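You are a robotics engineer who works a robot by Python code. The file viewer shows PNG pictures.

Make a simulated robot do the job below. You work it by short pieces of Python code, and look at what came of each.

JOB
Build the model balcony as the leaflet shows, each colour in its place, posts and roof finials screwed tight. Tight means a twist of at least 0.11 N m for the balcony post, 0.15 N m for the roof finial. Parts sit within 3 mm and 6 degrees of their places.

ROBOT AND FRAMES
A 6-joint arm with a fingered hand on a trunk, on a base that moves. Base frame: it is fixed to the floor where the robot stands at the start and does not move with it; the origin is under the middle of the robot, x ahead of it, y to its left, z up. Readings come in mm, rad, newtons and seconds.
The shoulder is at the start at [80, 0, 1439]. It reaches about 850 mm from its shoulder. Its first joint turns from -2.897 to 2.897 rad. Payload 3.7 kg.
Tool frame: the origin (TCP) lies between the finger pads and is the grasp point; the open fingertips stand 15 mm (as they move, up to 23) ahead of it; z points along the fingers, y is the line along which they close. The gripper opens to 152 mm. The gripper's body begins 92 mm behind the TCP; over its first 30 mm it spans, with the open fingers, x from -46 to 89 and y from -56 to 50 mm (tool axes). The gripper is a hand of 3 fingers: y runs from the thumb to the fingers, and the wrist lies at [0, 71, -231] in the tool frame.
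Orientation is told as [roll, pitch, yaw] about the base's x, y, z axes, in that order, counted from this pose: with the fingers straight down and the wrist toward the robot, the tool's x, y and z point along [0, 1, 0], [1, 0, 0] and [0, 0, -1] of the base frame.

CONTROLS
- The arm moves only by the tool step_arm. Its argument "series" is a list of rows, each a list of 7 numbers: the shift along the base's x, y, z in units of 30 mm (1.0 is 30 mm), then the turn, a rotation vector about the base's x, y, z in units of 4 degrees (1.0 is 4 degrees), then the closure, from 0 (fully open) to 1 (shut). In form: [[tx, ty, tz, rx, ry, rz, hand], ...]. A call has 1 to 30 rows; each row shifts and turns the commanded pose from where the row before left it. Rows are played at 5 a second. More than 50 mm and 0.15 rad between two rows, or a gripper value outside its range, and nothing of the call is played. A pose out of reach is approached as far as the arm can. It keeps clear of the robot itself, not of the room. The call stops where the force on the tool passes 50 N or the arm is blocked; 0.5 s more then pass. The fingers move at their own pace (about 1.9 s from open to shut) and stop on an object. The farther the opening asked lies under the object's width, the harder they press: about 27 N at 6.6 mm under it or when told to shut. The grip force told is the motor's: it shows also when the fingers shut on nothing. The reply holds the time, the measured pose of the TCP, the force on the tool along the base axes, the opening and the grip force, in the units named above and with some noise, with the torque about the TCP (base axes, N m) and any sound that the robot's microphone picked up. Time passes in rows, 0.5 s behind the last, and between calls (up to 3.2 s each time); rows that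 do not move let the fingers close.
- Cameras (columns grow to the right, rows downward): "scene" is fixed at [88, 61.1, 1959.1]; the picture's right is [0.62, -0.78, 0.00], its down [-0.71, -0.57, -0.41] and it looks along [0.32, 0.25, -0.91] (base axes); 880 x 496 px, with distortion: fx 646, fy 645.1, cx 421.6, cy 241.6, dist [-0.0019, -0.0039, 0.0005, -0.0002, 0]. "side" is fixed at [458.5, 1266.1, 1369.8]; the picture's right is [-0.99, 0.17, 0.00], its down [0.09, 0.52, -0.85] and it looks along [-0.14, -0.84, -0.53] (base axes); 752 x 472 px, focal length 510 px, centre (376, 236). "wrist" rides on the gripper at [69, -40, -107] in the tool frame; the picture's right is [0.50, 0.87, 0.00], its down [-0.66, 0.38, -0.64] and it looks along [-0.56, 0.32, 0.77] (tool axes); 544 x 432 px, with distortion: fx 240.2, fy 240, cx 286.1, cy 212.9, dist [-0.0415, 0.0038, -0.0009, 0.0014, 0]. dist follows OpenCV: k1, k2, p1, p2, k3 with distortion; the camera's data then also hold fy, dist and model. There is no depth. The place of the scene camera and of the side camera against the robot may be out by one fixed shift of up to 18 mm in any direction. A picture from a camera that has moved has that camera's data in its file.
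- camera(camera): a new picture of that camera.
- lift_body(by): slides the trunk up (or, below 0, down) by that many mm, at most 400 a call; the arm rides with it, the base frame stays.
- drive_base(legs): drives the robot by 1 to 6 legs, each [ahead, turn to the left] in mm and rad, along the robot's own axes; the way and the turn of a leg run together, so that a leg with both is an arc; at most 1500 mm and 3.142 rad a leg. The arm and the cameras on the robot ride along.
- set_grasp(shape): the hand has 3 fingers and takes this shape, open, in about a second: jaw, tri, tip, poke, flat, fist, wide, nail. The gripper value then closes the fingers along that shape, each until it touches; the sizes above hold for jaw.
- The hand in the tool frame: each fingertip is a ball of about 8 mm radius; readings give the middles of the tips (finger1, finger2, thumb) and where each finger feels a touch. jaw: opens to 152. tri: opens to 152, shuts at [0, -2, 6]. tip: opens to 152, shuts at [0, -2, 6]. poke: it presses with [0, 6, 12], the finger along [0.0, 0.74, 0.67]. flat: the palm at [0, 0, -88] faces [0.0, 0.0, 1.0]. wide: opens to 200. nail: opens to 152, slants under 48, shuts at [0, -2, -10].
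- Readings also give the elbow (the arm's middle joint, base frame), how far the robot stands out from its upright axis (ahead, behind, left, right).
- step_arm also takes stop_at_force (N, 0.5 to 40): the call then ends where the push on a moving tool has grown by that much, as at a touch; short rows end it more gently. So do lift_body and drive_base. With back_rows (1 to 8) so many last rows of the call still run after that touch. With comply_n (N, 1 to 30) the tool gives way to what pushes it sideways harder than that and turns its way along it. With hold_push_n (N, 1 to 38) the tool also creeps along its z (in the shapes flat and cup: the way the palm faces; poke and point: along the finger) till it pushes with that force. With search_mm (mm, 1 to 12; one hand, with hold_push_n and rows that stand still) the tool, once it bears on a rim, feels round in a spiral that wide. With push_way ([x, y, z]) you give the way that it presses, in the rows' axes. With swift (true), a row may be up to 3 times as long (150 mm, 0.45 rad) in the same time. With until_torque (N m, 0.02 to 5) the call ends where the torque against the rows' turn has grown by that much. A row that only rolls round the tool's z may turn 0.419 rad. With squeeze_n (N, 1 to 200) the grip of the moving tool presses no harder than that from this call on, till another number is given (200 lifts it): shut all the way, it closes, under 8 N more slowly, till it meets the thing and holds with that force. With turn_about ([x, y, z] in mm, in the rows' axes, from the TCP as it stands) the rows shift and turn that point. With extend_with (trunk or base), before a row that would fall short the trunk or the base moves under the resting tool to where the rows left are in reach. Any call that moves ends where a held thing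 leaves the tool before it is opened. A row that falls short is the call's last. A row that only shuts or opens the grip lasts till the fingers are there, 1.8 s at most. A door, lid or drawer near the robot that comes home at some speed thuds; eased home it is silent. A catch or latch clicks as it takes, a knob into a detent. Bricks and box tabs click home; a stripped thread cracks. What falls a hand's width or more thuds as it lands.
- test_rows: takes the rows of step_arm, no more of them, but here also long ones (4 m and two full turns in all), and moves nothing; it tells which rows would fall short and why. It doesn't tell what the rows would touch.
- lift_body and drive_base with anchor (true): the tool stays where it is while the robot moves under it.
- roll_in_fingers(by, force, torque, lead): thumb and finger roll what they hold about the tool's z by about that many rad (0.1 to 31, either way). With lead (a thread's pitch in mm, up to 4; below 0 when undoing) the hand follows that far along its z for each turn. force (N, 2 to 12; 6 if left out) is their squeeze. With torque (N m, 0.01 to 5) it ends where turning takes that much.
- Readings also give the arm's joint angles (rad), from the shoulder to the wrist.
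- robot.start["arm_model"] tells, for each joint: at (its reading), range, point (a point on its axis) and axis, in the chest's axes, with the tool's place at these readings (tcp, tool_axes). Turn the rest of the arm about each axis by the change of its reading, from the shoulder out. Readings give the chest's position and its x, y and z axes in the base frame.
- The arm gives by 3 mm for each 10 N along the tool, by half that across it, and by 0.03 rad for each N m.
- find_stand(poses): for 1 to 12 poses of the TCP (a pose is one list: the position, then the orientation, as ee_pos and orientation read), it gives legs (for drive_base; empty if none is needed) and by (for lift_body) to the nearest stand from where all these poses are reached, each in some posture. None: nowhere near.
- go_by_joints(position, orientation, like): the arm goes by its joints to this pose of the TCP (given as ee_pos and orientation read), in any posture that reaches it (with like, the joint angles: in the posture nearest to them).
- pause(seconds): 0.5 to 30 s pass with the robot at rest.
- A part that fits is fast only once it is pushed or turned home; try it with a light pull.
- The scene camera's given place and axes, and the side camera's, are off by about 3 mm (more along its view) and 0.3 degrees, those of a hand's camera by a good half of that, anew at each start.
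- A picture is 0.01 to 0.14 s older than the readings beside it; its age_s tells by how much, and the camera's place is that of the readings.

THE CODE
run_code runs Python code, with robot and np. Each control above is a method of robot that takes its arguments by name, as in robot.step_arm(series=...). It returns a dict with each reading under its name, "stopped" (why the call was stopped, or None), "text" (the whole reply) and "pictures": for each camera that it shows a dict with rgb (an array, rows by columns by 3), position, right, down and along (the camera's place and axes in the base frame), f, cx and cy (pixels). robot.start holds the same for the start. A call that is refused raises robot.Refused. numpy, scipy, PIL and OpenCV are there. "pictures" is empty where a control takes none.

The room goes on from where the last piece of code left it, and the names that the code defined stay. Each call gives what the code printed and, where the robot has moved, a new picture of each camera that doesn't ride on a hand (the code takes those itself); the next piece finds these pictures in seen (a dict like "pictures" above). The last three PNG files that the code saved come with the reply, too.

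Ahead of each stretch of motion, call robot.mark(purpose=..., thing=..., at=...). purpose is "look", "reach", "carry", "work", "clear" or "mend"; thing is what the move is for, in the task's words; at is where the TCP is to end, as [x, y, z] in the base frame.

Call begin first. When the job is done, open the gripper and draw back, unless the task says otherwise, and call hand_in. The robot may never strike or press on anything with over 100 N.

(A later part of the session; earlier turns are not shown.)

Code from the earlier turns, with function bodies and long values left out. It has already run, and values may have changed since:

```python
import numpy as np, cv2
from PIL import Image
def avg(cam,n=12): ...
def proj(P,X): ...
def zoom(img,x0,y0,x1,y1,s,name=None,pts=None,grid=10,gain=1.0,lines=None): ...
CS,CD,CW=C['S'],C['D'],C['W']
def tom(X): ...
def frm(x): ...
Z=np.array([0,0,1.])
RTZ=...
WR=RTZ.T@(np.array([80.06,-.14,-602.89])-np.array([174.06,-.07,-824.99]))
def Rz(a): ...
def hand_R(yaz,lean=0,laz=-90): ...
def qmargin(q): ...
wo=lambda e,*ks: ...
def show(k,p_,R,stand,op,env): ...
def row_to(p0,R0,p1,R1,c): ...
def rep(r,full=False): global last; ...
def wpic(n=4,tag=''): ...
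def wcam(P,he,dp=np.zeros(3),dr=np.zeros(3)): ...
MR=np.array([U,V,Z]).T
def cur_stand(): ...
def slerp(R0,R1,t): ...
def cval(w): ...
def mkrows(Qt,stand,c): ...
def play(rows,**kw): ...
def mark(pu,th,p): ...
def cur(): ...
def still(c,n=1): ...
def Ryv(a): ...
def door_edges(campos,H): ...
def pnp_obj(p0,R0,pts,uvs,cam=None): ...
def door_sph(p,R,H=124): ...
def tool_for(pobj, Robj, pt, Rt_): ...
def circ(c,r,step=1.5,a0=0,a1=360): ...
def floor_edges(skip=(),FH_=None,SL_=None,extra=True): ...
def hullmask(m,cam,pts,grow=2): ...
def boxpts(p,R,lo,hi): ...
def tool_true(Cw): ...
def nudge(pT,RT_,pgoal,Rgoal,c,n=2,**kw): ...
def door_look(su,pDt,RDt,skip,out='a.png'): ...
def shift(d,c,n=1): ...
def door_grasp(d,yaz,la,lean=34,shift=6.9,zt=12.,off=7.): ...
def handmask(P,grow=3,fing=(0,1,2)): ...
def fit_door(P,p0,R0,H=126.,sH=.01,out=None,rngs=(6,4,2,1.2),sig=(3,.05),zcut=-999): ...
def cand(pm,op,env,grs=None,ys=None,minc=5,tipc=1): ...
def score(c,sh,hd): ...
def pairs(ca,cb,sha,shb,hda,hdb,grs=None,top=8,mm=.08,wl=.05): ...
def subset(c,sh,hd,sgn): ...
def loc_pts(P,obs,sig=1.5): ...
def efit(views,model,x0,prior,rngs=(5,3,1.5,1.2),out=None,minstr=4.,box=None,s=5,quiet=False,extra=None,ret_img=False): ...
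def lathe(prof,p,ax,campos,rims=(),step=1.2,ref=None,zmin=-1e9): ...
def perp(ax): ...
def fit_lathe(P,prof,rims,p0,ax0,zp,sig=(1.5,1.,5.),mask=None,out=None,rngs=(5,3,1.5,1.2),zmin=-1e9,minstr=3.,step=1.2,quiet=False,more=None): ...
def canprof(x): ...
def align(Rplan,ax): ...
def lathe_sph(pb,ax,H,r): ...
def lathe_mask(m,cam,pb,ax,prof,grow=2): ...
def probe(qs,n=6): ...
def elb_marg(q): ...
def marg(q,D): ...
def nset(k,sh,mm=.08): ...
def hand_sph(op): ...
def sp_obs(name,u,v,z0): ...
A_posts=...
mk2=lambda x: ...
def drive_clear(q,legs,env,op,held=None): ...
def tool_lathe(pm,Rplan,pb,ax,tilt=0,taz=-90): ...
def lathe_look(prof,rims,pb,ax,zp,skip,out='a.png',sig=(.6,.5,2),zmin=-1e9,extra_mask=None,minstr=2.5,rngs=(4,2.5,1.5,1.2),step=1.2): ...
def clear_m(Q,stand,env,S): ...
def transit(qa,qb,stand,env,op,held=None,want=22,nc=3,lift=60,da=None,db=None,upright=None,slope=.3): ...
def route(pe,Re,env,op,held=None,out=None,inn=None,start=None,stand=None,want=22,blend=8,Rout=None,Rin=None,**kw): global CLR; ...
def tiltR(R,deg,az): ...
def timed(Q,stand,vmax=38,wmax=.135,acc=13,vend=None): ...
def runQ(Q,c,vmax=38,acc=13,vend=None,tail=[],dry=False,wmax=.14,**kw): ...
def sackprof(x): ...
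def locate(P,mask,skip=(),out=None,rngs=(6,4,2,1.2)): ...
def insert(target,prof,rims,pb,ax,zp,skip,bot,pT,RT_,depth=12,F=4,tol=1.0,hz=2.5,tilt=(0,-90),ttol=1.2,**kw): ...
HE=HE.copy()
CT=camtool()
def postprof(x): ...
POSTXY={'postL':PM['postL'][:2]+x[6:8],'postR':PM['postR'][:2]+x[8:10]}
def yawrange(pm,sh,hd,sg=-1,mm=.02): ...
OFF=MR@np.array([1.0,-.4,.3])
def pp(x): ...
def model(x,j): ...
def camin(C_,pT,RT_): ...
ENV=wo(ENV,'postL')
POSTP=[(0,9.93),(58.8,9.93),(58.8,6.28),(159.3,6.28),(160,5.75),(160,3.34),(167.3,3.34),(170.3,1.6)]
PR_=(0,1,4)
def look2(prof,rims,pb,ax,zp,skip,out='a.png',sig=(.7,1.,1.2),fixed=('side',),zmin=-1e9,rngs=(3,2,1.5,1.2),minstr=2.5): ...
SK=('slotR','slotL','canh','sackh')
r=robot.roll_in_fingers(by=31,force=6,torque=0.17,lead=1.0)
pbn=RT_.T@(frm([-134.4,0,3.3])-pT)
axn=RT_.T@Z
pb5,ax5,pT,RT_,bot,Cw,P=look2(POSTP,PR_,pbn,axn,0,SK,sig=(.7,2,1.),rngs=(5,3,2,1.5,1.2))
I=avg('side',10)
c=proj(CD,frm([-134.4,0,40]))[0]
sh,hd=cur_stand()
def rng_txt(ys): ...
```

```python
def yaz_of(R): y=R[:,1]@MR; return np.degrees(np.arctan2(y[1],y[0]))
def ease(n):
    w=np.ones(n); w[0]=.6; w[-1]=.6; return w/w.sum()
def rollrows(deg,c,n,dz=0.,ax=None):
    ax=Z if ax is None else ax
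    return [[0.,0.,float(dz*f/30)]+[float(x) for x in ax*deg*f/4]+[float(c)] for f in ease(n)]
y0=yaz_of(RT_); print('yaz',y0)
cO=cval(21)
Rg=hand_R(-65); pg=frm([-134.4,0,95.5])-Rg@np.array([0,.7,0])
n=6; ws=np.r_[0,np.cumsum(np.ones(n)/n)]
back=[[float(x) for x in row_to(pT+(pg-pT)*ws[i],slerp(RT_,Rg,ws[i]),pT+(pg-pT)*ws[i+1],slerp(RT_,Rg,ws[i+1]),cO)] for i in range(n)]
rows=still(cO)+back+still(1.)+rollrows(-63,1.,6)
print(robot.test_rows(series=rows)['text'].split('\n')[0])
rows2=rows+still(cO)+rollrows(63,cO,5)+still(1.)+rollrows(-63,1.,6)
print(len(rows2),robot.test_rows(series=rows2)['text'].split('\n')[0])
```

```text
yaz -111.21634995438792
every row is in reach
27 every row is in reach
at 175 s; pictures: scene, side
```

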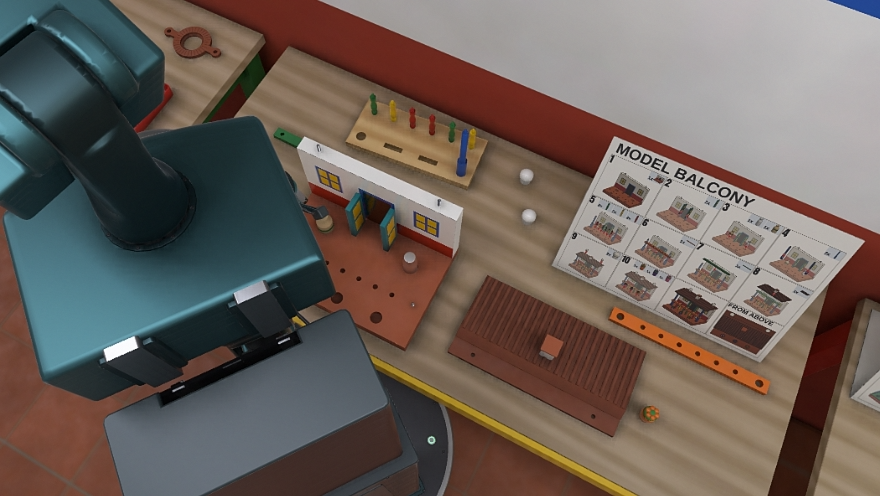

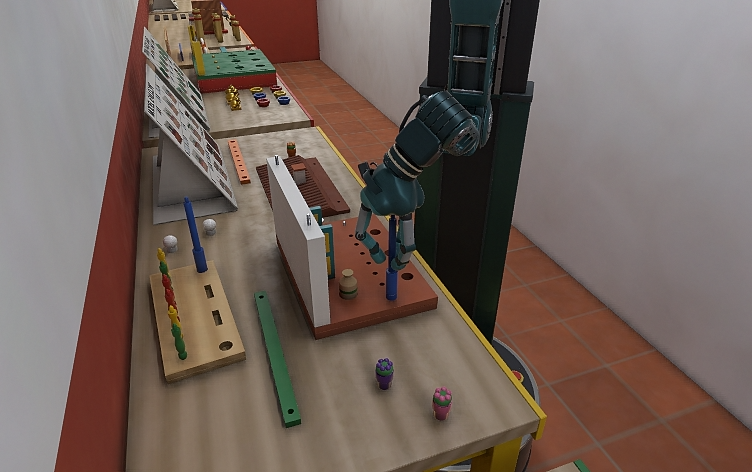

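```python
mark('work','balcony post',pg)
play(still(cO)+back)
def postlook(u,zg,out='a.png',sk=SK):
    p_,R_=cur(); p_=p_+MR@OFF
    P=wpic(4); pbn=R_.T@(frm([u,0,zg])-p_); m=lathe_mask(handmask(P),CT,pbn,R_.T@Z,POSTP,4)
    cam0=wcam(P,HE)
    for k,ob in ENV.items():
        if k[0] in 'DSPCR' and k not in('Roof',):
            if ob[0]=='b': pts=boxpts(np.array(ob[1],float),Rz(ob[3]),-np.array(ob[2]),np.array(ob[2]))
            else: pts=np.vstack([circ((ob[1][0],ob[1][1],z),ob[2],3)[0] for z in (ob[3],ob[4])])
            hullmask(m,cam0,frm(pts),3)
    p_,R_=tool_true(locate(P,m,sk))
    res=look2(POSTP,PR_,R_.T@(frm([u,0,zg])-p_),R_.T@Z,0,sk,out=out,sig=(.4,2,.7),rngs=(4,3,2,1.5,1.2))
    print('  yaz %.1f tool tilt'%yaz_of(res[3]),np.degrees(-res[3][:,2]@MR)[:2])
    return res
pb5,ax5,pT,RT_,bot,Cw,P=postlook(-134.4,3.4)
off=tom(pT+RT_@np.array([0,.7,6]))-np.array([-134.2,0,0]); print('grip centre off',off)
if np.hypot(*off[:2])<1.6:
    r=play(still(1.)+rollrows(-63,1.,6),squeeze_n=8,until_torque=.13)
    print(r['text'])
    pb5,ax5,pT,RT_,bot,Cw,P=postlook(-134.4,3.2,'b.png')
```

```text
t 176.6 m [-136.48    2.37   95.23] F [-0.4, 0.2, 0.4] T [-0.01, 0.01, -0.02] w 20.7 g 0.1 stop None
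    ["joints allow a turn about the tool's z of: [1.222, 0.0]"]
  efit n 147 med 0.08 inl 1.00 x [ 0.33 -1.7  -0.48  0.16  0.28  0.97] sd [0.26 0.26 0.21 1.18 1.18 0.62]
  efit n 147 med 0.08 inl 1.00 x [ 0.33 -1.69 -0.47  0.16  0.25  0.99] sd [0.26 0.26 0.21 1.18 1.18 0.62]
  efit n 402 med 0.23 inl 0.86 x [ 0.01  0.1  -0.2   0.1  -0.18] sd [0.04 0.05 0.07 0.03 0.04]
  bottom [-134.5    -0.04    3.21] tilt deg [0.13 0.16] tcp [-134.48    1.47   95.37] in tool [-0.88  1.42 92.16] [ 0.32 -0.13]
  yaz -64.8 tool tilt [-0.11 -0.1 ]
grip centre off [ 0.03  0.85 89.37]
t 178.8 m [-136.19    1.8    94.83] F [-1.4, -3.3, 0.1] T [0.02, 0.03, 0.01] w 8.7 g 7.6 stop None
    ['touch: [[5.3, 2.6, 5.9], [-6.5, 3.8, 5.8], [-1.1, -5.0, 4.6]]', "joints allow a turn about the tool's z of: [0.0, -1.047]"]
time_s: 178.8
ee_pos: [318.4, 578.1, 881.4]
orientation: [0.003, 0.009, 2.673]
force: [-1.4, -3.3, 0.1]
ft_torque: [0.02, 0.03, 0.01]
gripper_width: 8.7
grasp_force: 7.6
shape: tip
fingertips: [[10.6, 6.0, 6.1], [-10.6, 6.4, 6.4], [0.3, -10.9, 5.4]]
touch: [[5.3, 2.6, 5.9], [-6.5, 3.8, 5.8], [-1.1, -5.0, 4.6]]
joint angles: [0.007, -0.12, 0.0, 2.173, -0.77, -1.943, -1.89]
elbow: [146.1, 389.5, 1021.1]
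joints allow a turn about the tool's z of: [0.0, -1.047]
trunk travel left (down, up): [-725.0, 115.0]
robot x, y, heading: [113.2, 323.1, 1.126]
stands out: [375.0, 268.0, 304.0, 304.0]
chest position: [112.8, 320.2, 1364.2]
chest axes: [[0.4321, 0.9018, 0.0003], [-0.9018, 0.4321, -0.0002], [-0.0003, -0.0002, 1.0]]
  efit n 76 med 0.07 inl 1.00 x [-1.4  -1.17  0.69 -0.26  0.14  0.4 ] sd [0.3  0.3  0.22 1.47 1.45 0.88]
  efit n 76 med 0.07 inl 1.00 x [-1.4  -1.17  0.69 -0.26  0.13  0.42] sd [0.3  0.3  0.22 1.47 1.45 0.88]
  efit n 367 med 0.21 inl 0.87 x [ 0.05 -0.04 -0.18 -0.02 -0.03] sd [0.04 0.06 0.09 0.04 0.05]
  bottom [-134.34    0.01    3.02] tilt deg [ 0.01 -0.03] tcp [-134.52    0.65   94.78] in tool [ 0.37  1.12 91.76] [ 0.13 -0.44]
  yaz -128.2 tool tilt [-0.37 -0.29]
at 179 s; pictures: scene, side, a.png, b.png
```

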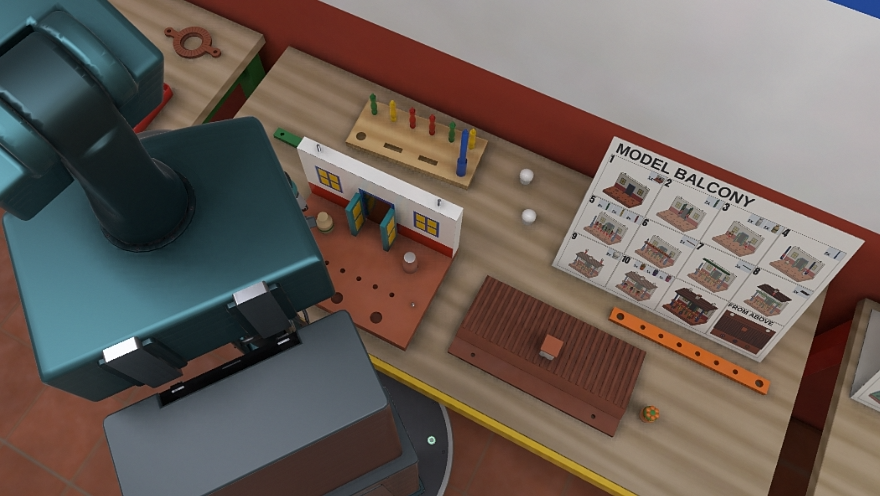

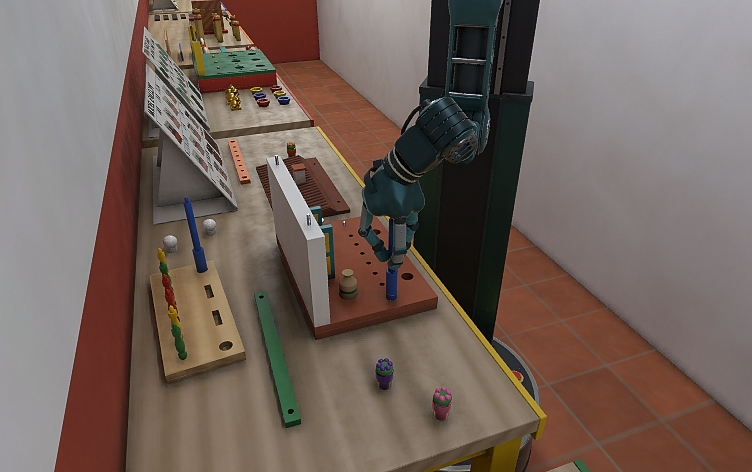

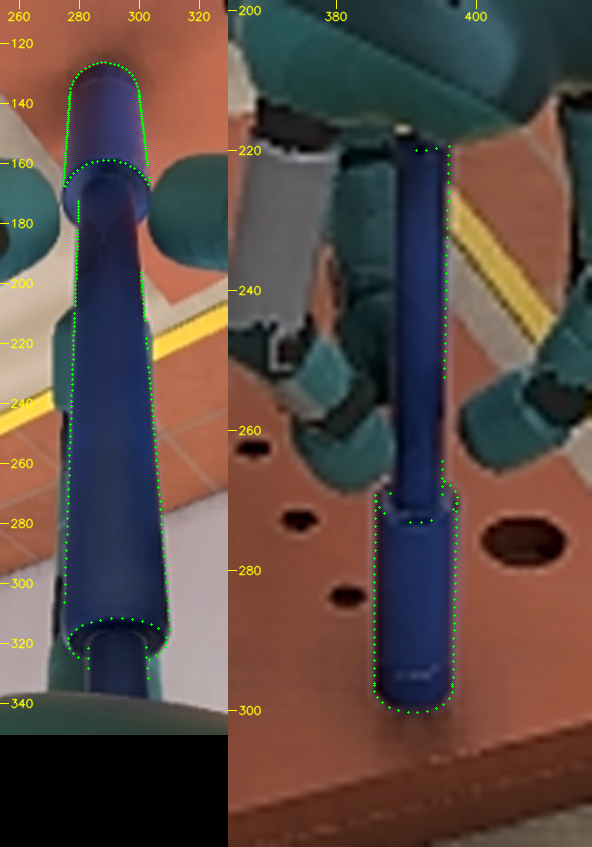

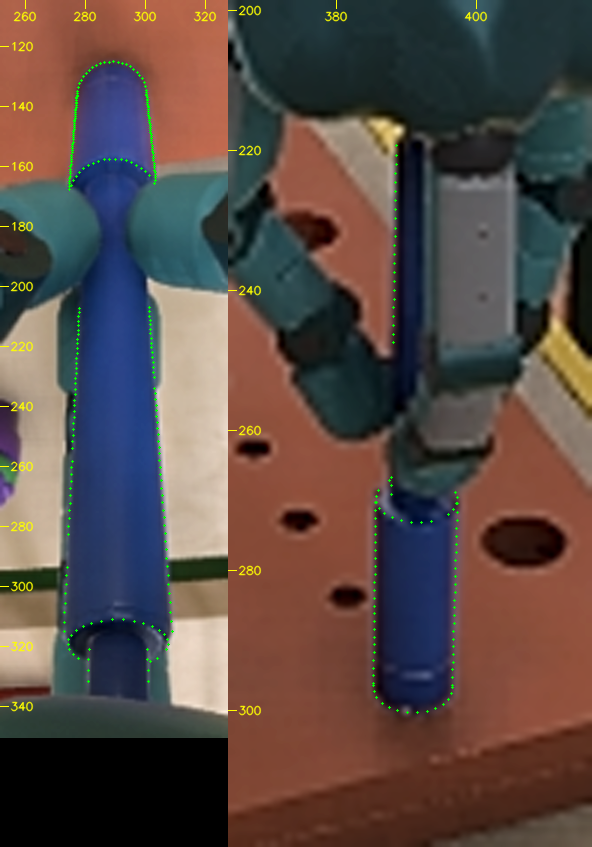

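```python
def stroke(deg,cO,dz=0.,first=None,nb=5,nf=6):
    b_=rollrows(deg,cO,nb)
    rows=still(cO)+b_+still(1.)+rollrows(-deg,1.,nf)
    if first is not None: rows[0]=shift(first,cO)[0]; rows=still(cO)+rows
    return rows
r=play(stroke(63,cO,first=MR@np.array([.5,-.6,0]))+stroke(63,cO),squeeze_n=8)
for k in range(5):
    if r['stopped'] or abs(r['ft_torque'][2])>.07: break
    r=play(stroke(63,cO)+stroke(63,cO),squeeze_n=8)
pb5,ax5,pT,RT_,bot,Cw,P=postlook(-134.4,1.,'b.png')
```

```text
t 188.4 m [-135.48    0.74   94.93] F [-2.1, -1.3, 0.0] T [-0.01, 0.02, 0.04] w 7.5 g 8.0 stop None
    ['touch: [[5.0, 3.0, 5.2], [-6.0, 2.8, 5.8], [-0.1, -5.8, 6.2]]', "joints allow a turn about the tool's z of: [0.0, -1.047]"]
t 197.8 m [-135.4     1.13   95.63] F [-0.2, 0.0, 0.6] T [0.0, -0.02, 0.02] w 10.4 g 5.9 stop None
    ['touch: [[5.3, 3.3, 5.7], [-5.7, 3.5, 5.8], [0.0, -6.4, 5.7]]', "joints allow a turn about the tool's z of: [0.0, -1.047]"]
t 207.3 m [-135.56    1.37   95.23] F [-1.3, 0.8, 0.4] T [-0.02, 0.0, 0.0] w 8.0 g 5.7 stop None
    ['touch: [[4.4, 3.5, 5.9], [-5.8, 2.8, 6.0], [-0.4, -5.6, 5.8]]', "joints allow a turn about the tool's z of: [0.0, -1.047]"]
t 216.2 m [-134.58    1.68   95.33] F [-0.2, -1.1, -0.6] T [-0.02, -0.04, 0.01] w 6.2 g 5.4 stop None
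    ['touch: [[6.1, 3.4, 6.1], [-6.1, 3.5, 5.8], [-0.2, -4.9, 6.4]]', "joints allow a turn about the tool's z of: [0.0, -1.047]"]
t 225.1 m [-135.95    1.96   95.43] F [-1.6, -1.0, 1.0] T [0.01, -0.01, 0.03] w 7.6 g 6.4 stop None
    ['touch: [[5.7, 4.0, 6.4], [-5.8, 2.8, 7.0], [-0.3, -5.8, 6.4]]', "joints allow a turn about the tool's z of: [0.0, -1.047]"]
t 234.1 m [-134.88    1.23   95.43] F [-1.0, -0.9, -0.5] T [0.0, -0.01, 0.0] w 7.5 g 5.4 stop None
    ['touch: [[6.5, 3.3, 5.8], [-6.1, 3.8, 6.0], [-0.6, -5.2, 5.7]]', "joints allow a turn about the tool's z of: [0.0, -1.047]"]
  efit n 76 med 0.08 inl 0.99 x [-0.3  -2.   -0.48 -0.47 -0.23  1.39] sd [0.3  0.3  0.22 1.47 1.45 0.9 ]
  efit n 76 med 0.08 inl 0.99 x [-0.3  -2.   -0.49 -0.47 -0.22  1.33] sd [0.3  0.3  0.22 1.47 1.45 0.9 ]
  efit n 375 med 0.22 inl 0.85 x [ 0.05 -0.01 -0.21 -0.02  0.04] sd [0.05 0.07 0.09 0.04 0.06]
  bottom [-134.36    0.03    0.78] tilt deg [-0.04  0.01] tcp [-133.54    0.63   94.91] in tool [-0.12  1.07 94.13] [-0.13 -0.03]
  yaz -128.2 tool tilt [ 0.04 -0.1 ]
at 234 s; pictures: scene, side, b.png
```

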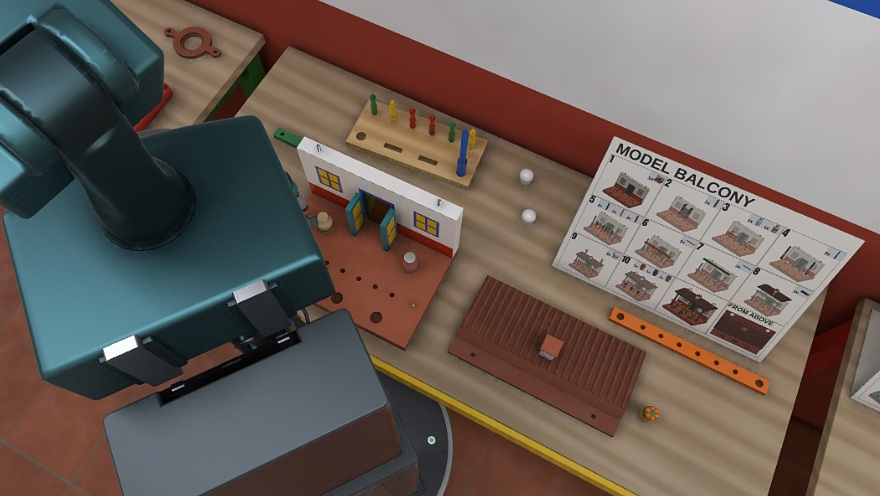

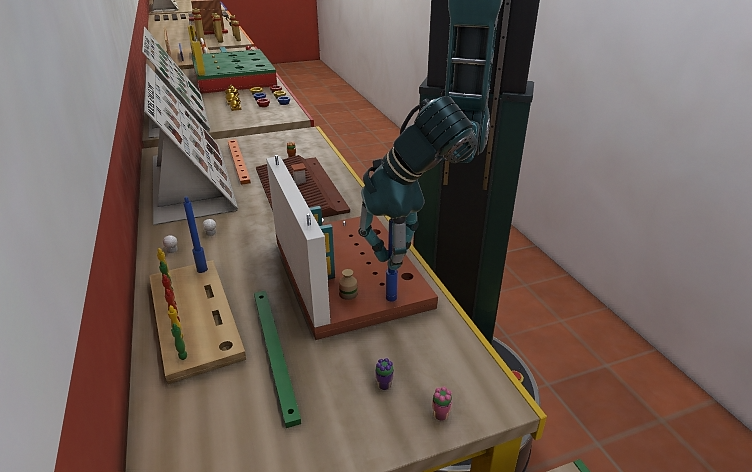

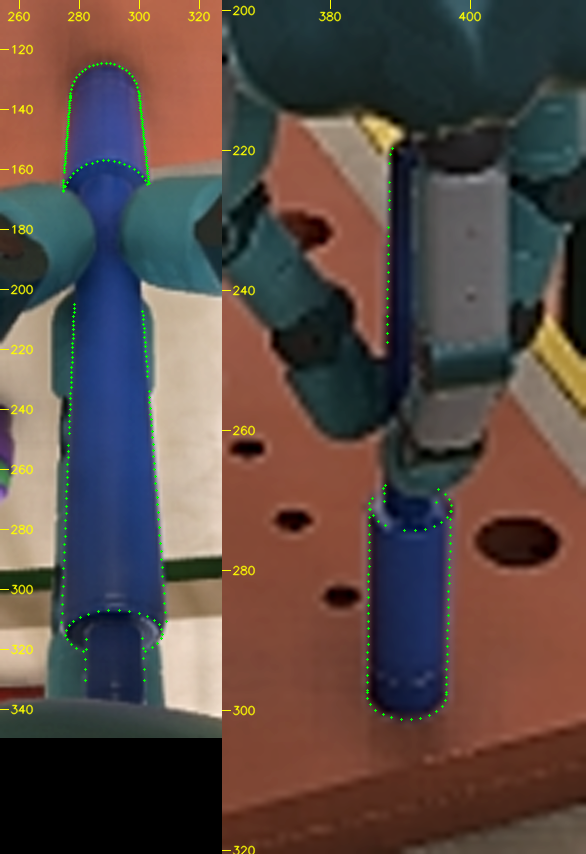

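```python
def seat_strokes(deg,cO,nmax,T=.07,sq=10,nf=7):
    for k in range(nmax):
        r=play(still(cO)+rollrows(deg,cO,5)+still(1.),squeeze_n=sq)
        t0=r['ft_torque'][2]; o0=r['orientation'][2]
        r=play(rollrows(-deg,1.,nf),until_torque=T)
        d=np.degrees((r['orientation'][2]-o0+np.pi)%(2*np.pi)-np.pi); print('   stroke',k,'turned %.1f'%d)
        if r['stopped'] or r['ft_torque'][2]>.06: return r,d
    return r,d
r,dd=seat_strokes(63,cO,6)
print(r['text'])
pb5,ax5,pT,RT_,bot,Cw,P=postlook(-134.4,0.,'b.png')
```

```text
t 237.6 m [-134.8     1.62   94.33] F [0.4, 0.2, 0.0] T [0.01, -0.01, 0.03] w 9.4 g 9.9 stop None
    ['touch: [[4.8, 3.4, 5.7], [-5.6, 4.1, 5.8], [-0.1, -5.6, 5.7]]', "joints allow a turn about the tool's z of: [1.222, 0.0]"]
t 239.3 m [-134.44    1.35   94.23] F [-1.0, -2.5, -1.2] T [-0.01, 0.05, 0.0] w 9.2 g 9.7 stop None
    ['touch: [[6.7, 3.3, 6.2], [-5.8, 2.7, 4.9], [0.5, -5.3, 5.5]]', "joints allow a turn about the tool's z of: [0.0, -1.047]"]
   stroke 0 turned -63.1
t 243.0 m [-134.74    1.41   94.73] F [0.0, -1.3, 0.4] T [0.01, -0.01, 0.0] w 10.3 g 9.8 stop None
    ['touch: [[5.3, 2.7, 6.3], [-6.1, 4.6, 4.7], [-0.3, -6.3, 5.1]]', "joints allow a turn about the tool's z of: [1.222, 0.0]"]
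t 244.8 m [-134.4     1.03   94.43] F [-1.4, -0.9, -0.9] T [-0.02, 0.06, 0.05] w 10.4 g 9.8 stop None
    ['touch: [[4.8, 2.3, 6.5], [-6.2, 3.4, 4.8], [-0.4, -7.2, 4.6]]', "joints allow a turn about the tool's z of: [0.0, -1.047]"]
   stroke 1 turned -63.0
t 248.7 m [-134.72    1.51   94.63] F [-0.7, -1.1, -0.1] T [0.0, 0.0, 0.02] w 7.9 g 10.2 stop None
    ['touch: [[5.0, 2.9, 5.7], [-6.7, 4.0, 5.3], [-0.3, -5.8, 5.9]]', "joints allow a turn about the tool's z of: [1.222, 0.0]"]
t 250.6 m [-134.5     1.05   94.53] F [-0.3, -0.5, 0.3] T [-0.03, 0.02, 0.06] w 7.3 g 10.4 stop None
    ['touch: [[5.3, 2.8, 6.0], [-6.6, 4.5, 5.8], [-0.3, -6.3, 6.5]]', "joints allow a turn about the tool's z of: [0.0, -1.047]"]
   stroke 2 turned -63.1
t 254.1 m [-134.89    1.13   94.63] F [0.6, -0.2, -0.5] T [0.0, 0.01, 0.01] w 8.8 g 7.3 stop None
    ['touch: [[5.9, 3.1, 5.4], [-5.6, 3.9, 6.1], [-0.4, -5.9, 5.6]]', "joints allow a turn about the tool's z of: [1.222, 0.0]"]
t 255.9 m [-134.37    1.23   94.53] F [-2.4, 2.3, -0.7] T [0.0, 0.02, 0.03] w 9.2 g 8.0 stop None
    ['touch: [[5.6, 3.0, 6.2], [-6.3, 3.1, 6.5], [-0.5, -7.0, 6.0]]', "joints allow a turn about the tool's z of: [0.0, -1.047]"]
   stroke 3 turned -62.9
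t 259.3 m [-134.99    1.15   94.23] F [0.3, 0.5, 0.4] T [-0.04, 0.01, 0.01] w 8.1 g 7.8 stop None
    ['touch: [[5.7, 3.5, 6.2], [-6.2, 3.7, 5.7], [0.0, -6.0, 5.6]]', "joints allow a turn about the tool's z of: [1.222, 0.0]"]
t 261.2 m [-134.86    1.33   94.13] F [-0.1, -0.7, -0.5] T [0.01, -0.01, -0.01] w 8.1 g 6.8 stop None
    ['touch: [[6.2, 3.4, 6.2], [-6.3, 4.0, 6.3], [0.0, -6.5, 6.1]]', "joints allow a turn about the tool's z of: [0.0, -1.047]"]
   stroke 4 turned -62.7
t 264.7 m [-135.35    1.43   94.43] F [-1.0, -0.6, 0.2] T [-0.02, 0.01, 0.02] w 8.5 g 9.8 stop None
    ['touch: [[6.3, 2.8, 5.6], [-5.2, 4.0, 6.5], [0.3, -6.0, 6.6]]', "joints allow a turn about the tool's z of: [1.222, 0.0]"]
t 266.9 m [-134.76    1.31   94.43] F [-0.1, 0.2, -0.8] T [0.0, 0.0, 0.02] w 8.5 g 9.8 stop None
    ['touch: [[5.0, 2.9, 6.3], [-6.2, 2.5, 5.8], [-0.1, -5.7, 6.2]]', "joints allow a turn about the tool's z of: [0.0, -1.047]"]
   stroke 5 turned -63.1
time_s: 266.9
ee_pos: [318.2, 576.6, 881.0]
orientation: [0.007, -0.002, 2.672]
force: [-0.1, 0.2, -0.8]
ft_torque: [0.0, 0.0, 0.02]
gripper_width: 8.5
grasp_force: 9.8
shape: tip
fingertips: [[10.9, 5.7, 6.1], [-10.8, 5.6, 5.8], [-0.1, -12.3, 5.8]]
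touch: [[5.0, 2.9, 6.3], [-6.2, 2.5, 5.8], [-0.1, -5.7, 6.2]]
joint angles: [0.017, -0.12, 0.0, 2.176, -0.757, -1.944, -1.899]
elbow: [147.1, 388.5, 1020.2]
joints allow a turn about the tool's z of: [0.0, -1.047]
trunk travel left (down, up): [-725.0, 115.0]
robot x, y, heading: [113.2, 323.1, 1.126]
stands out: [375.0, 268.0, 304.0, 304.0]
chest position: [113.9, 321.6, 1364.8]
chest axes: [[0.4321, 0.9018, -0.0002], [-0.9018, 0.4321, 0.0001], [0.0001, 0.0002, 1.0]]
  efit n 76 med 0.07 inl 1.00 x [-0.58 -1.93  0.14 -0.4  -0.03 -0.08] sd [0.3  0.3  0.22 1.47 1.45 0.89]
  efit n 76 med 0.07 inl 1.00 x [-0.58 -1.93  0.13 -0.4  -0.03 -0.06] sd [0.3  0.3  0.22 1.47 1.45 0.89]
  efit n 386 med 0.19 inl 0.88 x [ 0.12 -0.08  0.03 -0.1  -0.21] sd [0.04 0.06 0.09 0.04 0.05]
  bottom [-134.27    0.04    0.02] tilt deg [ 0.1  -0.21] tcp [-134.3     0.09   94.72] in tool [-0.3  -0.25 94.69] [0.43 0.26]
  yaz -128.2 tool tilt [-0.07  0.26]
at 267 s; pictures: scene, side, b.png
```

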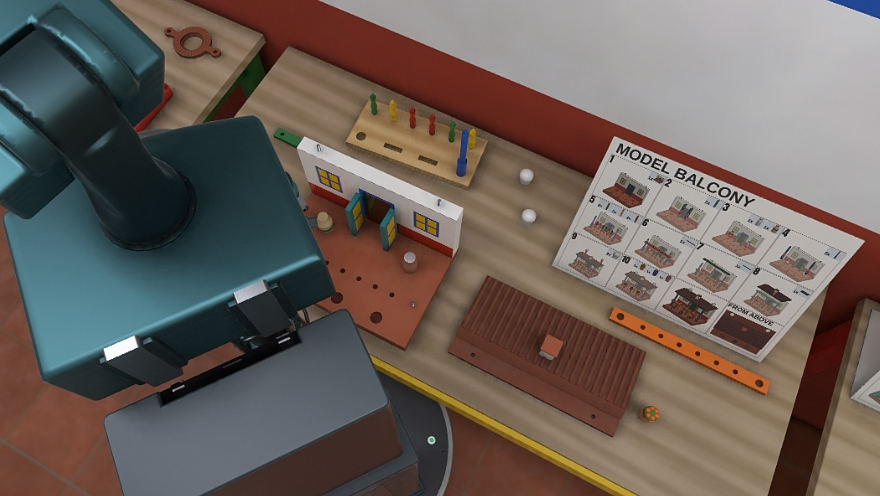

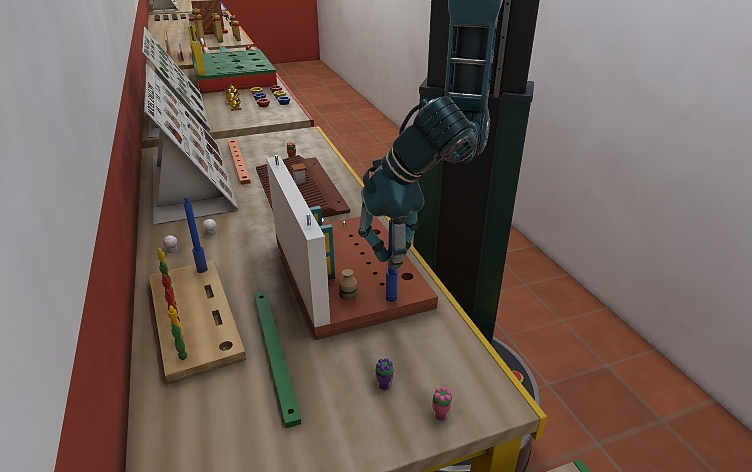

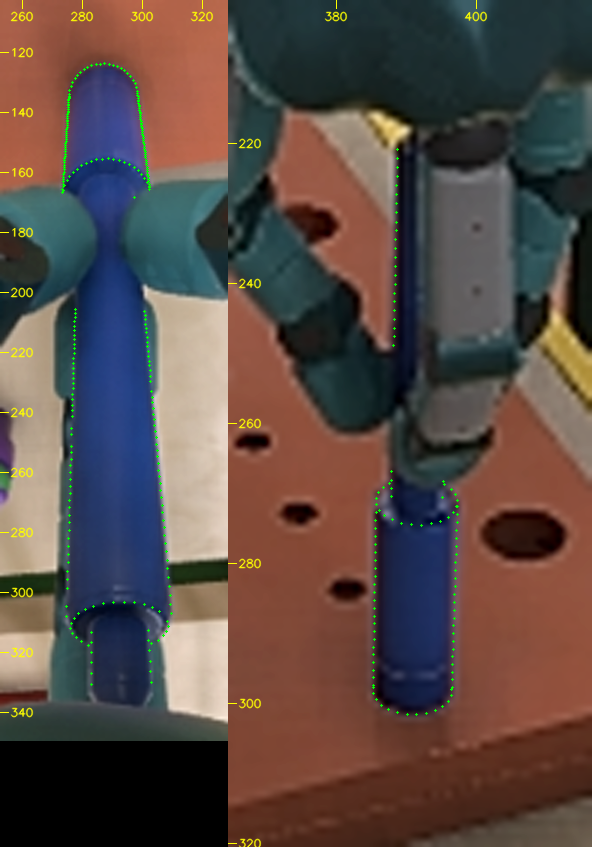

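```python
r=play(still(cO)+rollrows(63,cO,5)+still(1.,2),squeeze_n=20)
t0=r['ft_torque'][2]; o0=r['orientation'][2]
r=play([[0,0,0,0,0,-63/18/4,1.]]*18,until_torque=.13)
d=np.degrees((r['orientation'][2]-o0+np.pi)%(2*np.pi)-np.pi); print('turned %.1f'%d)
print(r['text'])
```

```text
t 270.5 m [-135.17    0.78   94.43] F [-0.5, 0.4, -0.4] T [0.01, 0.0, 0.0] w 9.3 g 13.8 stop None
    ['mean force: [-0.14, -0.07, 0.11]', 'touch: [[5.2, 2.3, 6.5], [-5.5, 4.4, 6.3], [0.1, -5.7, 5.1]]', "joints allow a turn about the tool's z of: [1.222, 0.0]"]
t 273.2 m [-135.33    0.51   94.03] F [0.2, -2.0, 0.1] T [0.0, 0.01, 0.05] w 9.7 g 19.9 stop stopped in row 8: the torque grew by the amount asked; the commanded pose is now the measured one
    ['touch: [[5.6, 3.2, 4.5], [-6.2, 3.7, 5.5], [-0.4, -5.8, 4.8]]', "joints allow a turn about the tool's z of: [0.698, -0.524]", 'stopped in row 8: the torque grew by the amount asked; the commanded pose is now the measured one']
turned -25.0
time_s: 273.2
ee_pos: [317.3, 577.0, 880.6]
orientation: [0.003, 0.0, -2.949]
force: [0.2, -2.0, 0.1]
ft_torque: [0.0, 0.01, 0.05]
gripper_width: 9.7
grasp_force: 19.9
shape: tip
fingertips: [[9.0, 5.2, 4.9], [-9.8, 5.4, 5.9], [-0.4, -10.9, 4.8]]
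touch: [[5.6, 3.2, 4.5], [-6.2, 3.7, 5.5], [-0.4, -5.8, 4.8]]
joint angles: [0.086, -0.253, 0.0, 2.292, -0.503, -1.538, -2.41]
elbow: [122.5, 347.8, 1024.0]
joints allow a turn about the tool's z of: [0.698, -0.524]
trunk travel left (down, up): [-725.0, 115.0]
robot x, y, heading: [113.2, 323.1, 1.126]
stands out: [371.0, 268.0, 304.0, 304.0]
chest position: [113.7, 321.3, 1364.8]
chest axes: [[0.432, 0.9019, 0.0001], [-0.9019, 0.432, 0.0], [0.0, -0.0001, 1.0]]
stopped in row 8: the torque grew by the amount asked; the commanded pose is now the measured one
at 273 s; pictures: scene, side
```

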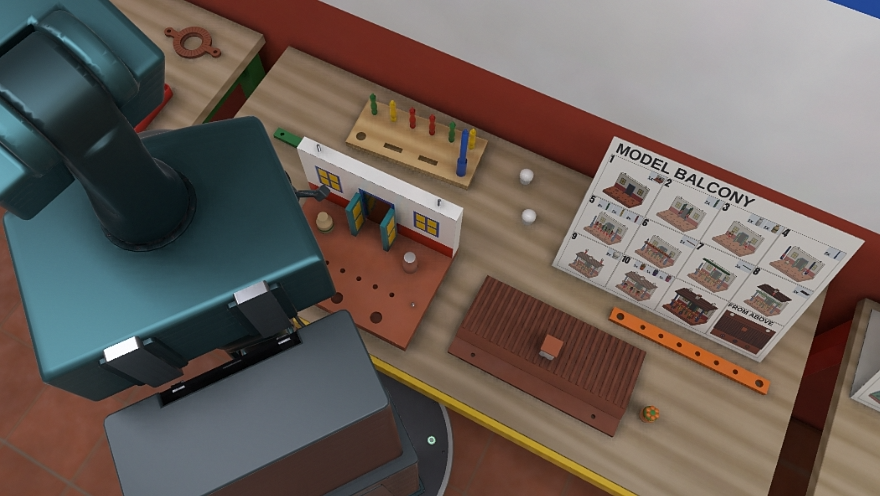

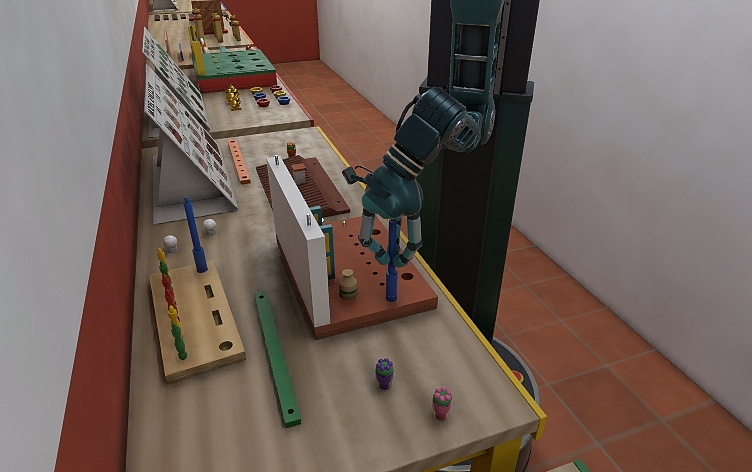

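```python
o0=r['orientation'][2]
r=play([[0,0,0,0,0,-2./4,1.]]*16,until_torque=.14,squeeze_n=26)
d=np.degrees((r['orientation'][2]-o0+np.pi)%(2*np.pi)-np.pi); print('turned %.1f'%d)
print(r['text'])
for i in range(3):
    q=robot.camera(camera='wrist'); print({k:q[k] for k in q if k in('force','ft_torque','time_s')})
```

```text
t 276.7 m [-135.33    1.02   94.53] F [0.6, -0.4, 0.0] T [0.04, 0.04, 0.24] w 10.2 g 26.2 stop stopped in row 12: the torque grew by the amount asked; the commanded pose is now the measured one
    ['touch: [[3.9, 3.0, 5.0], [-8.1, 3.2, 6.0], [-0.5, -5.4, 4.9]]', "joints allow a turn about the tool's z of: [0.349, -0.873]", 'stopped in row 12: the torque grew by the amount asked; the commanded pose is now the measured one']
turned -20.3
time_s: 276.7
ee_pos: [317.8, 577.1, 881.1]
orientation: [-0.004, -0.001, 2.98]
force: [0.6, -0.4, 0.0]
ft_torque: [0.04, 0.04, 0.24]
gripper_width: 10.2
grasp_force: 26.2
shape: tip
fingertips: [[9.0, 5.2, 4.9], [-11.1, 5.3, 6.6], [-0.4, -10.9, 4.8]]
touch: [[3.9, 3.0, 5.0], [-8.1, 3.2, 6.0], [-0.5, -5.4, 4.9]]
joint angles: [0.03, -0.192, 0.0, 2.239, -0.667, -1.745, -2.108]
elbow: [134.5, 367.6, 1021.2]
joints allow a turn about the tool's z of: [0.349, -0.873]
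trunk travel left (down, up): [-725.0, 115.0]
robot x, y, heading: [113.2, 323.1, 1.126]
stands out: [371.0, 268.0, 304.0, 304.0]
chest position: [113.7, 321.2, 1364.8]
chest axes: [[0.4321, 0.9018, 0.0001], [-0.9018, 0.4321, 0.0], [-0.0001, -0.0001, 1.0]]
stopped in row 12: the torque grew by the amount asked; the commanded pose is now the measured one
{}
{}
{}
at 277 s; pictures: scene, side
```

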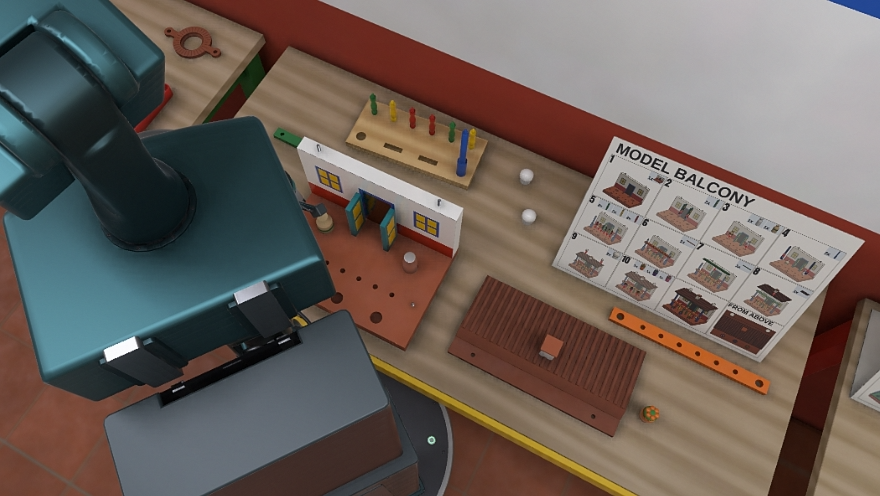

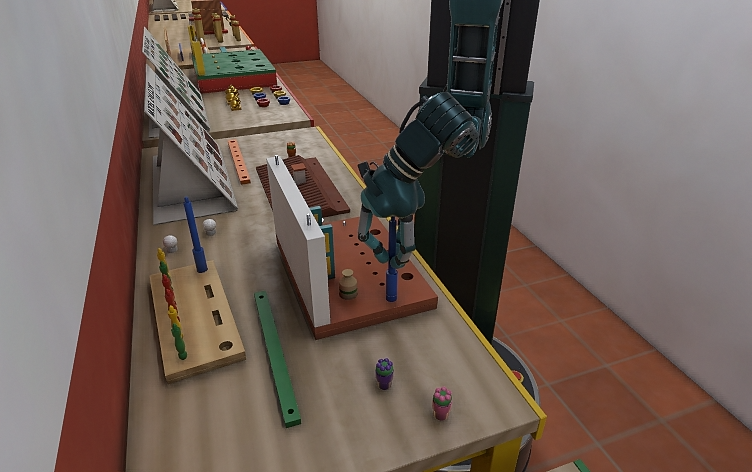

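```python
print(A_posts); print(list(ENV)); print(ENV['postR'], [k for k in ENV if k.startswith('post')]); print(POSTXY)
ENV=wo(ENV,'studL'); ENV.update({k:v for k,v in A_posts.items() if k.startswith('PL')})
sh,hd=cur_stand()
pR=POSTXY['postR']
for z in (70,170): print(z,rng_txt(yawrange((pR[0],pR[1],z),sh,hd,-1)))
for y in range(-180,-80,10): show('pick%d'%y,(pR[0],pR[1],76),hand_R(y),(sh,hd),36,wo(ENV,'postR'))
for y in range(130,235,15): show('pl%d'%y,(134.4,0,95),hand_R(y),(sh+Z*115,hd),21,wo(ENV,'postR','studR'))
```

```text
{'PL': ('c', (-134.4, 0), 6.8, 0, 161), 'PR': ('c', (134.4, 0), 6.8, 0, 161), 'PLt': ('c', (-134.4, 0), 3.6, 161, 171), 'PRt': ('c', (134.4, 0), 3.6, 161, 171), 'PLc': ('c', (-134.4, 0), 10.5, 0, 60), 'PRc': ('c', (134.4, 0), 10.5, 0, 60)}
['table', 'roomwall', 'floor', 'wall', 'wsL', 'wsR', 'rack', 'postR', 'pink', 'purple', 'orange', 'fin0', 'fin1', 'roof', 'chim', 'beam', 'rail', 'leaf0', 'leaf1', 'leaf2', 'leaf3', 'leaf4', 'leaf5', 'leaf6', 'leaf7', 'D0', 'D1', 'sp0', 'sp0pin', 'sp1', 'sp1pin', 'sp2', 'sp2pin', 'sp3', 'sp3pin', 'sp4', 'sp4pin', 'sp5', 'sp5pin', 'Can', 'Canlid', 'Sack', 'Sacktop', 'studL', 'studR']
('c', (89.4, 304.7), 7, -10, 149) ['postR']
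{'postL': array([-138.8 ,  287.63]), 'postR': array([ 89.37, 304.73])}
70 [(160, 252, 92)]
170 [(162, 250, 88)]
    pick-180 [ 0.94  0.69  0.9  -0.7  -1.57 -1.59] 574 [(29.4, 'sp5pin', 'fing'), (31.4, 'sp5', 'fing'), (36.7, 'sp4pin', 'fing')]
    pick-170 [ 0.94  0.64  1.   -0.68 -1.5  -1.76] 563 [(33.5, 'sp5pin', 'fing'), (34.2, 'sp5', 'fing'), (35.5, 'sp4pin', 'fing')]
    pick-160 [ 0.95  0.59  1.09 -0.65 -1.42 -1.93] 553 [(36.3, 'sp4pin', 'fing'), (37.6, 'sp5', 'fing'), (37.6, 'sp5pin', 'fing')]
    pick-150 [ 0.96  0.55  1.16 -0.59 -1.34 -2.1 ] 544 [(39.0, 'sp4pin', 'fing'), (41.5, 'sp5', 'fing'), (41.7, 'sp5pin', 'fing')]
    pick-140 [ 0.98  0.51  1.23 -0.52 -1.26 -2.28] 535 [(43.1, 'sp5', 'fing'), (43.3, 'sp4pin', 'fing'), (43.4, 'sp5pin', 'fing')]
    pick-130 [ 1.    0.48  1.27 -0.42 -1.19 -2.47] 528 [(39.0, 'sp5', 'fing'), (39.1, 'sp5pin', 'fing'), (48.8, 'sp4pin', 'fing')]
    pick-120 [ 1.02  0.46  1.31 -0.3  -1.14 -2.68] 523 [(35.1, 'sp5pin', 'fing'), (35.4, 'sp5', 'fing'), (54.0, 'sp4', 'fing')]
    pick-110 [ 1.05  0.45  1.33 -0.16 -1.1  -2.89] 519 [(31.0, 'sp5pin', 'fing'), (32.3, 'sp5', 'fing'), (58.1, 'sp4', 'fing')]
    pick-100 [ 1.07  0.44  1.34 -0.02 -1.09 -3.11] 518 [(27.0, 'sp5pin', 'fing'), (30.1, 'sp5', 'fing'), (54.7, 'sp4', 'fing')]
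     pick-90 [ 1.1   0.45  1.34  0.13 -1.1   2.95] 519 [(24.7, 'sp5pin', 'fing'), (28.8, 'sp5', 'fing'), (49.9, 'sp4pin', 'fing')]
       pl130 [ 1.22 -0.09  1.7  -0.62 -1.96 -1.13] 454 [(58.6, 'wall', 'fing'), (59.9, 'Canlid', 'fing'), (67.7, 'Can', 'fing')]
       pl145 [ 1.19 -0.14  1.75 -0.67 -1.82 -1.33] 445 [(55.7, 'wall', 'fing'), (56.7, 'Canlid', 'fing'), (65.0, 'Can', 'fing')]
       pl160 [ 1.17 -0.19  1.8  -0.7  -1.66 -1.51] 435 [(54.5, 'Canlid', 'fing'), (56.3, 'wall', 'fing'), (63.1, 'Can', 'fing')]
       pl175 [ 1.17 -0.24  1.84 -0.69 -1.49 -1.71] 425 [(53.4, 'Canlid', 'fing'), (60.3, 'wall', 'fing'), (62.2, 'Can', 'fing')]
       pl190 [ 1.2  -0.29  1.88 -0.64 -1.3  -1.94] 417 [(53.5, 'Canlid', 'fing'), (61.8, 'D1', 'fing'), (62.4, 'Can', 'fing')]
       pl205 [ 1.26 -0.34  1.91 -0.54 -1.11 -2.21] 410 [(54.9, 'Canlid', 'fing'), (60.3, 'D1', 'fing'), (63.5, 'Can', 'fing')]
       pl220 [ 1.34 -0.37  1.93 -0.36 -0.95 -2.57] 405 [(57.4, 'Canlid', 'fing'), (64.5, 'D1', 'fing'), (65.6, 'Can', 'fing')]
at 277 s; pictures: none, as the robot has not moved
```

```python
Rp=hand_R(-145); pe=frm(np.array([pR[0],pR[1],76.])-OFF)-Rp@np.array([0,.7,0])
envp=dict(ENV); envp['postR']=('c',(89.4,304.7),6.8,-10,141); envp['postRt']=('c',(89.4,304.7),3.6,141,151)
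Q=route(pe,Rp,envp,36,out=Z*98,inn=-Z*96)
print(runQ(Q,cval(36),dry=True))
```

```text
clear: [(7.9, 'PL', 'fing', 0.02), (8.0, 'postR', 'fing', 0.89), (10.0, 'PLt', 'palm', 0.0), (11.1, 'PLt', 'fing', 0.13), (11.2, 'postRt', 'fing', 0.87), (12.7, 'postRt', 'palm', 1.0)]
  q min [ 0.02 -0.19  1.19 -0.76 -2.07 -2.54] max [ 0.97  0.58  2.53 -0.53 -1.29 -2.1 ] margin -0.07
  length 594 top 209
19 rows: would fall short: row 4 (row 4: joint 5 at its end (1 is at the shoulder); short by 19.0 mm and 0.0 rad; another posture of the arm reaches the last pose; with extend_with the robot looks for a place from which the rows are in reach)
None
at 277 s; pictures: scene, side
```

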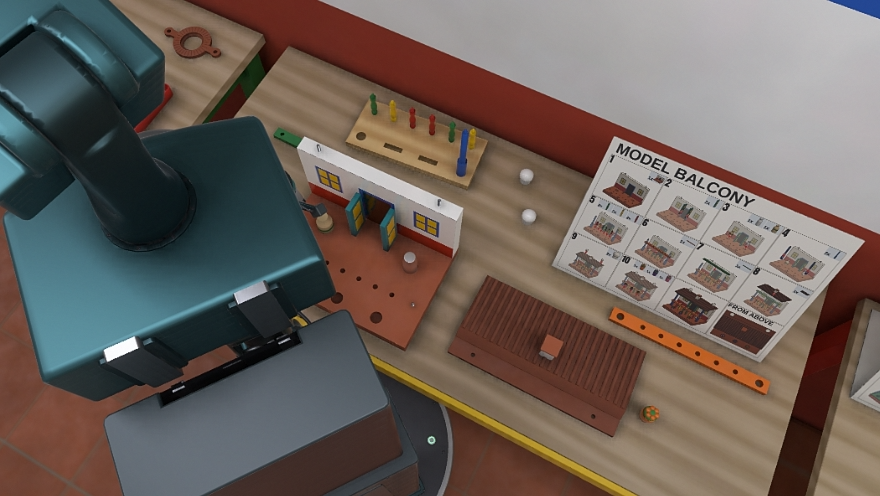

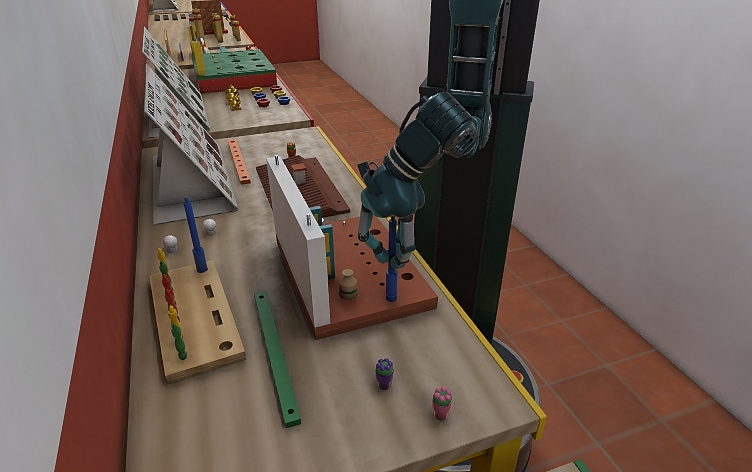

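```python
Q=route(pe,Rp,envp,36,out=Z*96,inn=-Z*96,Rout=hand_R(-98,4,-90))
if min(qmargin(q) for q in Q)>.03 and CLR[0][0]>5 and runQ(Q,cval(36),dry=True) is None:
    mark('clear','balcony post',np.array(last['ee_pos'])+Z*96)
    stand=cur_stand(); rows=mkrows(timed(Q,stand,vmax=38,acc=13,vend=None,wmax=.14),stand,cval(36))
    t=robot.test_rows(series=rows)['text'].split('\n')[0]
    if t=='every row is in reach':
        play(still(cval(36)))
        mark('reach','balcony post',pe)
        play(rows)
        P=wpic(4); Image.fromarray(P['rgb']).resize((1088,864),Image.LANCZOS).save('c.png')
```

```text
clear: [(7.5, 'PL', 'fing', 0.11), (8.0, 'postR', 'fing', 0.89), (10.0, 'PLt', 'palm', 0.0), (10.6, 'PLt', 'fing', 0.14), (11.2, 'postRt', 'fing', 0.87), (12.7, 'postRt', 'palm', 1.0)]
  q min [-0.01 -0.19  1.19 -0.75 -1.99 -2.58] max [ 0.97  0.58  2.54 -0.52 -1.29 -2.1 ] margin 0.02
  length 589 top 210
at 277 s; pictures: none, as the robot has not moved
```

```python
def go(Q,c,pre=None,marks=None,minclr=4,vmax=38,acc=13,vend=None,wmax=.14,tail=[],**kw):
    stand=cur_stand(); rows=mkrows(timed(Q,stand,vmax=vmax,acc=acc,vend=vend,wmax=wmax),stand,c)+tail
    tr=rows if len(rows)<=30 else mkrows(Q[np.linspace(0,len(Q)-1,31).astype(int)],stand,1.)
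    t=robot.test_rows(series=tr)['text'].split('\n')[0]; print(len(rows),'rows:',t)
    if t!='every row is in reach' or CLR[0][0]<minclr: print('NOT RUN'); return None
    if pre is not None:
        mark(*pre[0]); play(pre[1])
    if marks: mark(*marks)
    return play(rows,**kw)
Q=route(pe,Rp,envp,36,out=Z*96,inn=-Z*96,Rout=hand_R(-94,6,-90))
r=go(Q,cval(36),pre=(('clear','balcony post',np.array(last['ee_pos'])+Z*96),still(cval(36))),marks=('reach','balcony post',pe))
if r:
    P=wpic(4); Image.fromarray(P['rgb']).resize((1088,864),Image.LANCZOS).save('c.png')
```

```text
clear: [(7.4, 'PL', 'fing', 0.11), (8.0, 'postR', 'fing', 0.88), (10.0, 'PLt', 'palm', 0.0), (10.5, 'PLt', 'fing', 0.13), (11.2, 'postRt', 'fing', 0.87), (12.7, 'postRt', 'palm', 1.0)]
  q min [-0.03 -0.19  1.19 -0.69 -2.   -2.65] max [ 0.97  0.58  2.56 -0.52 -1.29 -2.1 ] margin 0.00
  length 591 top 210
19 rows: every row is in reach
t 278.7 m [-134.78    0.19   92.83] F [0.3, 0.2, 0.0] T [0.0, 0.0, -0.02] w 35.7 g 0.0 stop None
    ['mean force: [-0.12, -0.41, 0.27]', "joints allow a turn about the tool's z of: [0.349, -0.873]"]
t 282.9 m [ 91.35 305.01  76.53] F [0.9, 0.1, 0.9] T [0.02, 0.03, -0.01] w 35.7 g 0.0 stop None
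    ["joints allow a turn about the tool's z of: [1.047, -0.698]"]
at 283 s; pictures: scene, side, c.png
```

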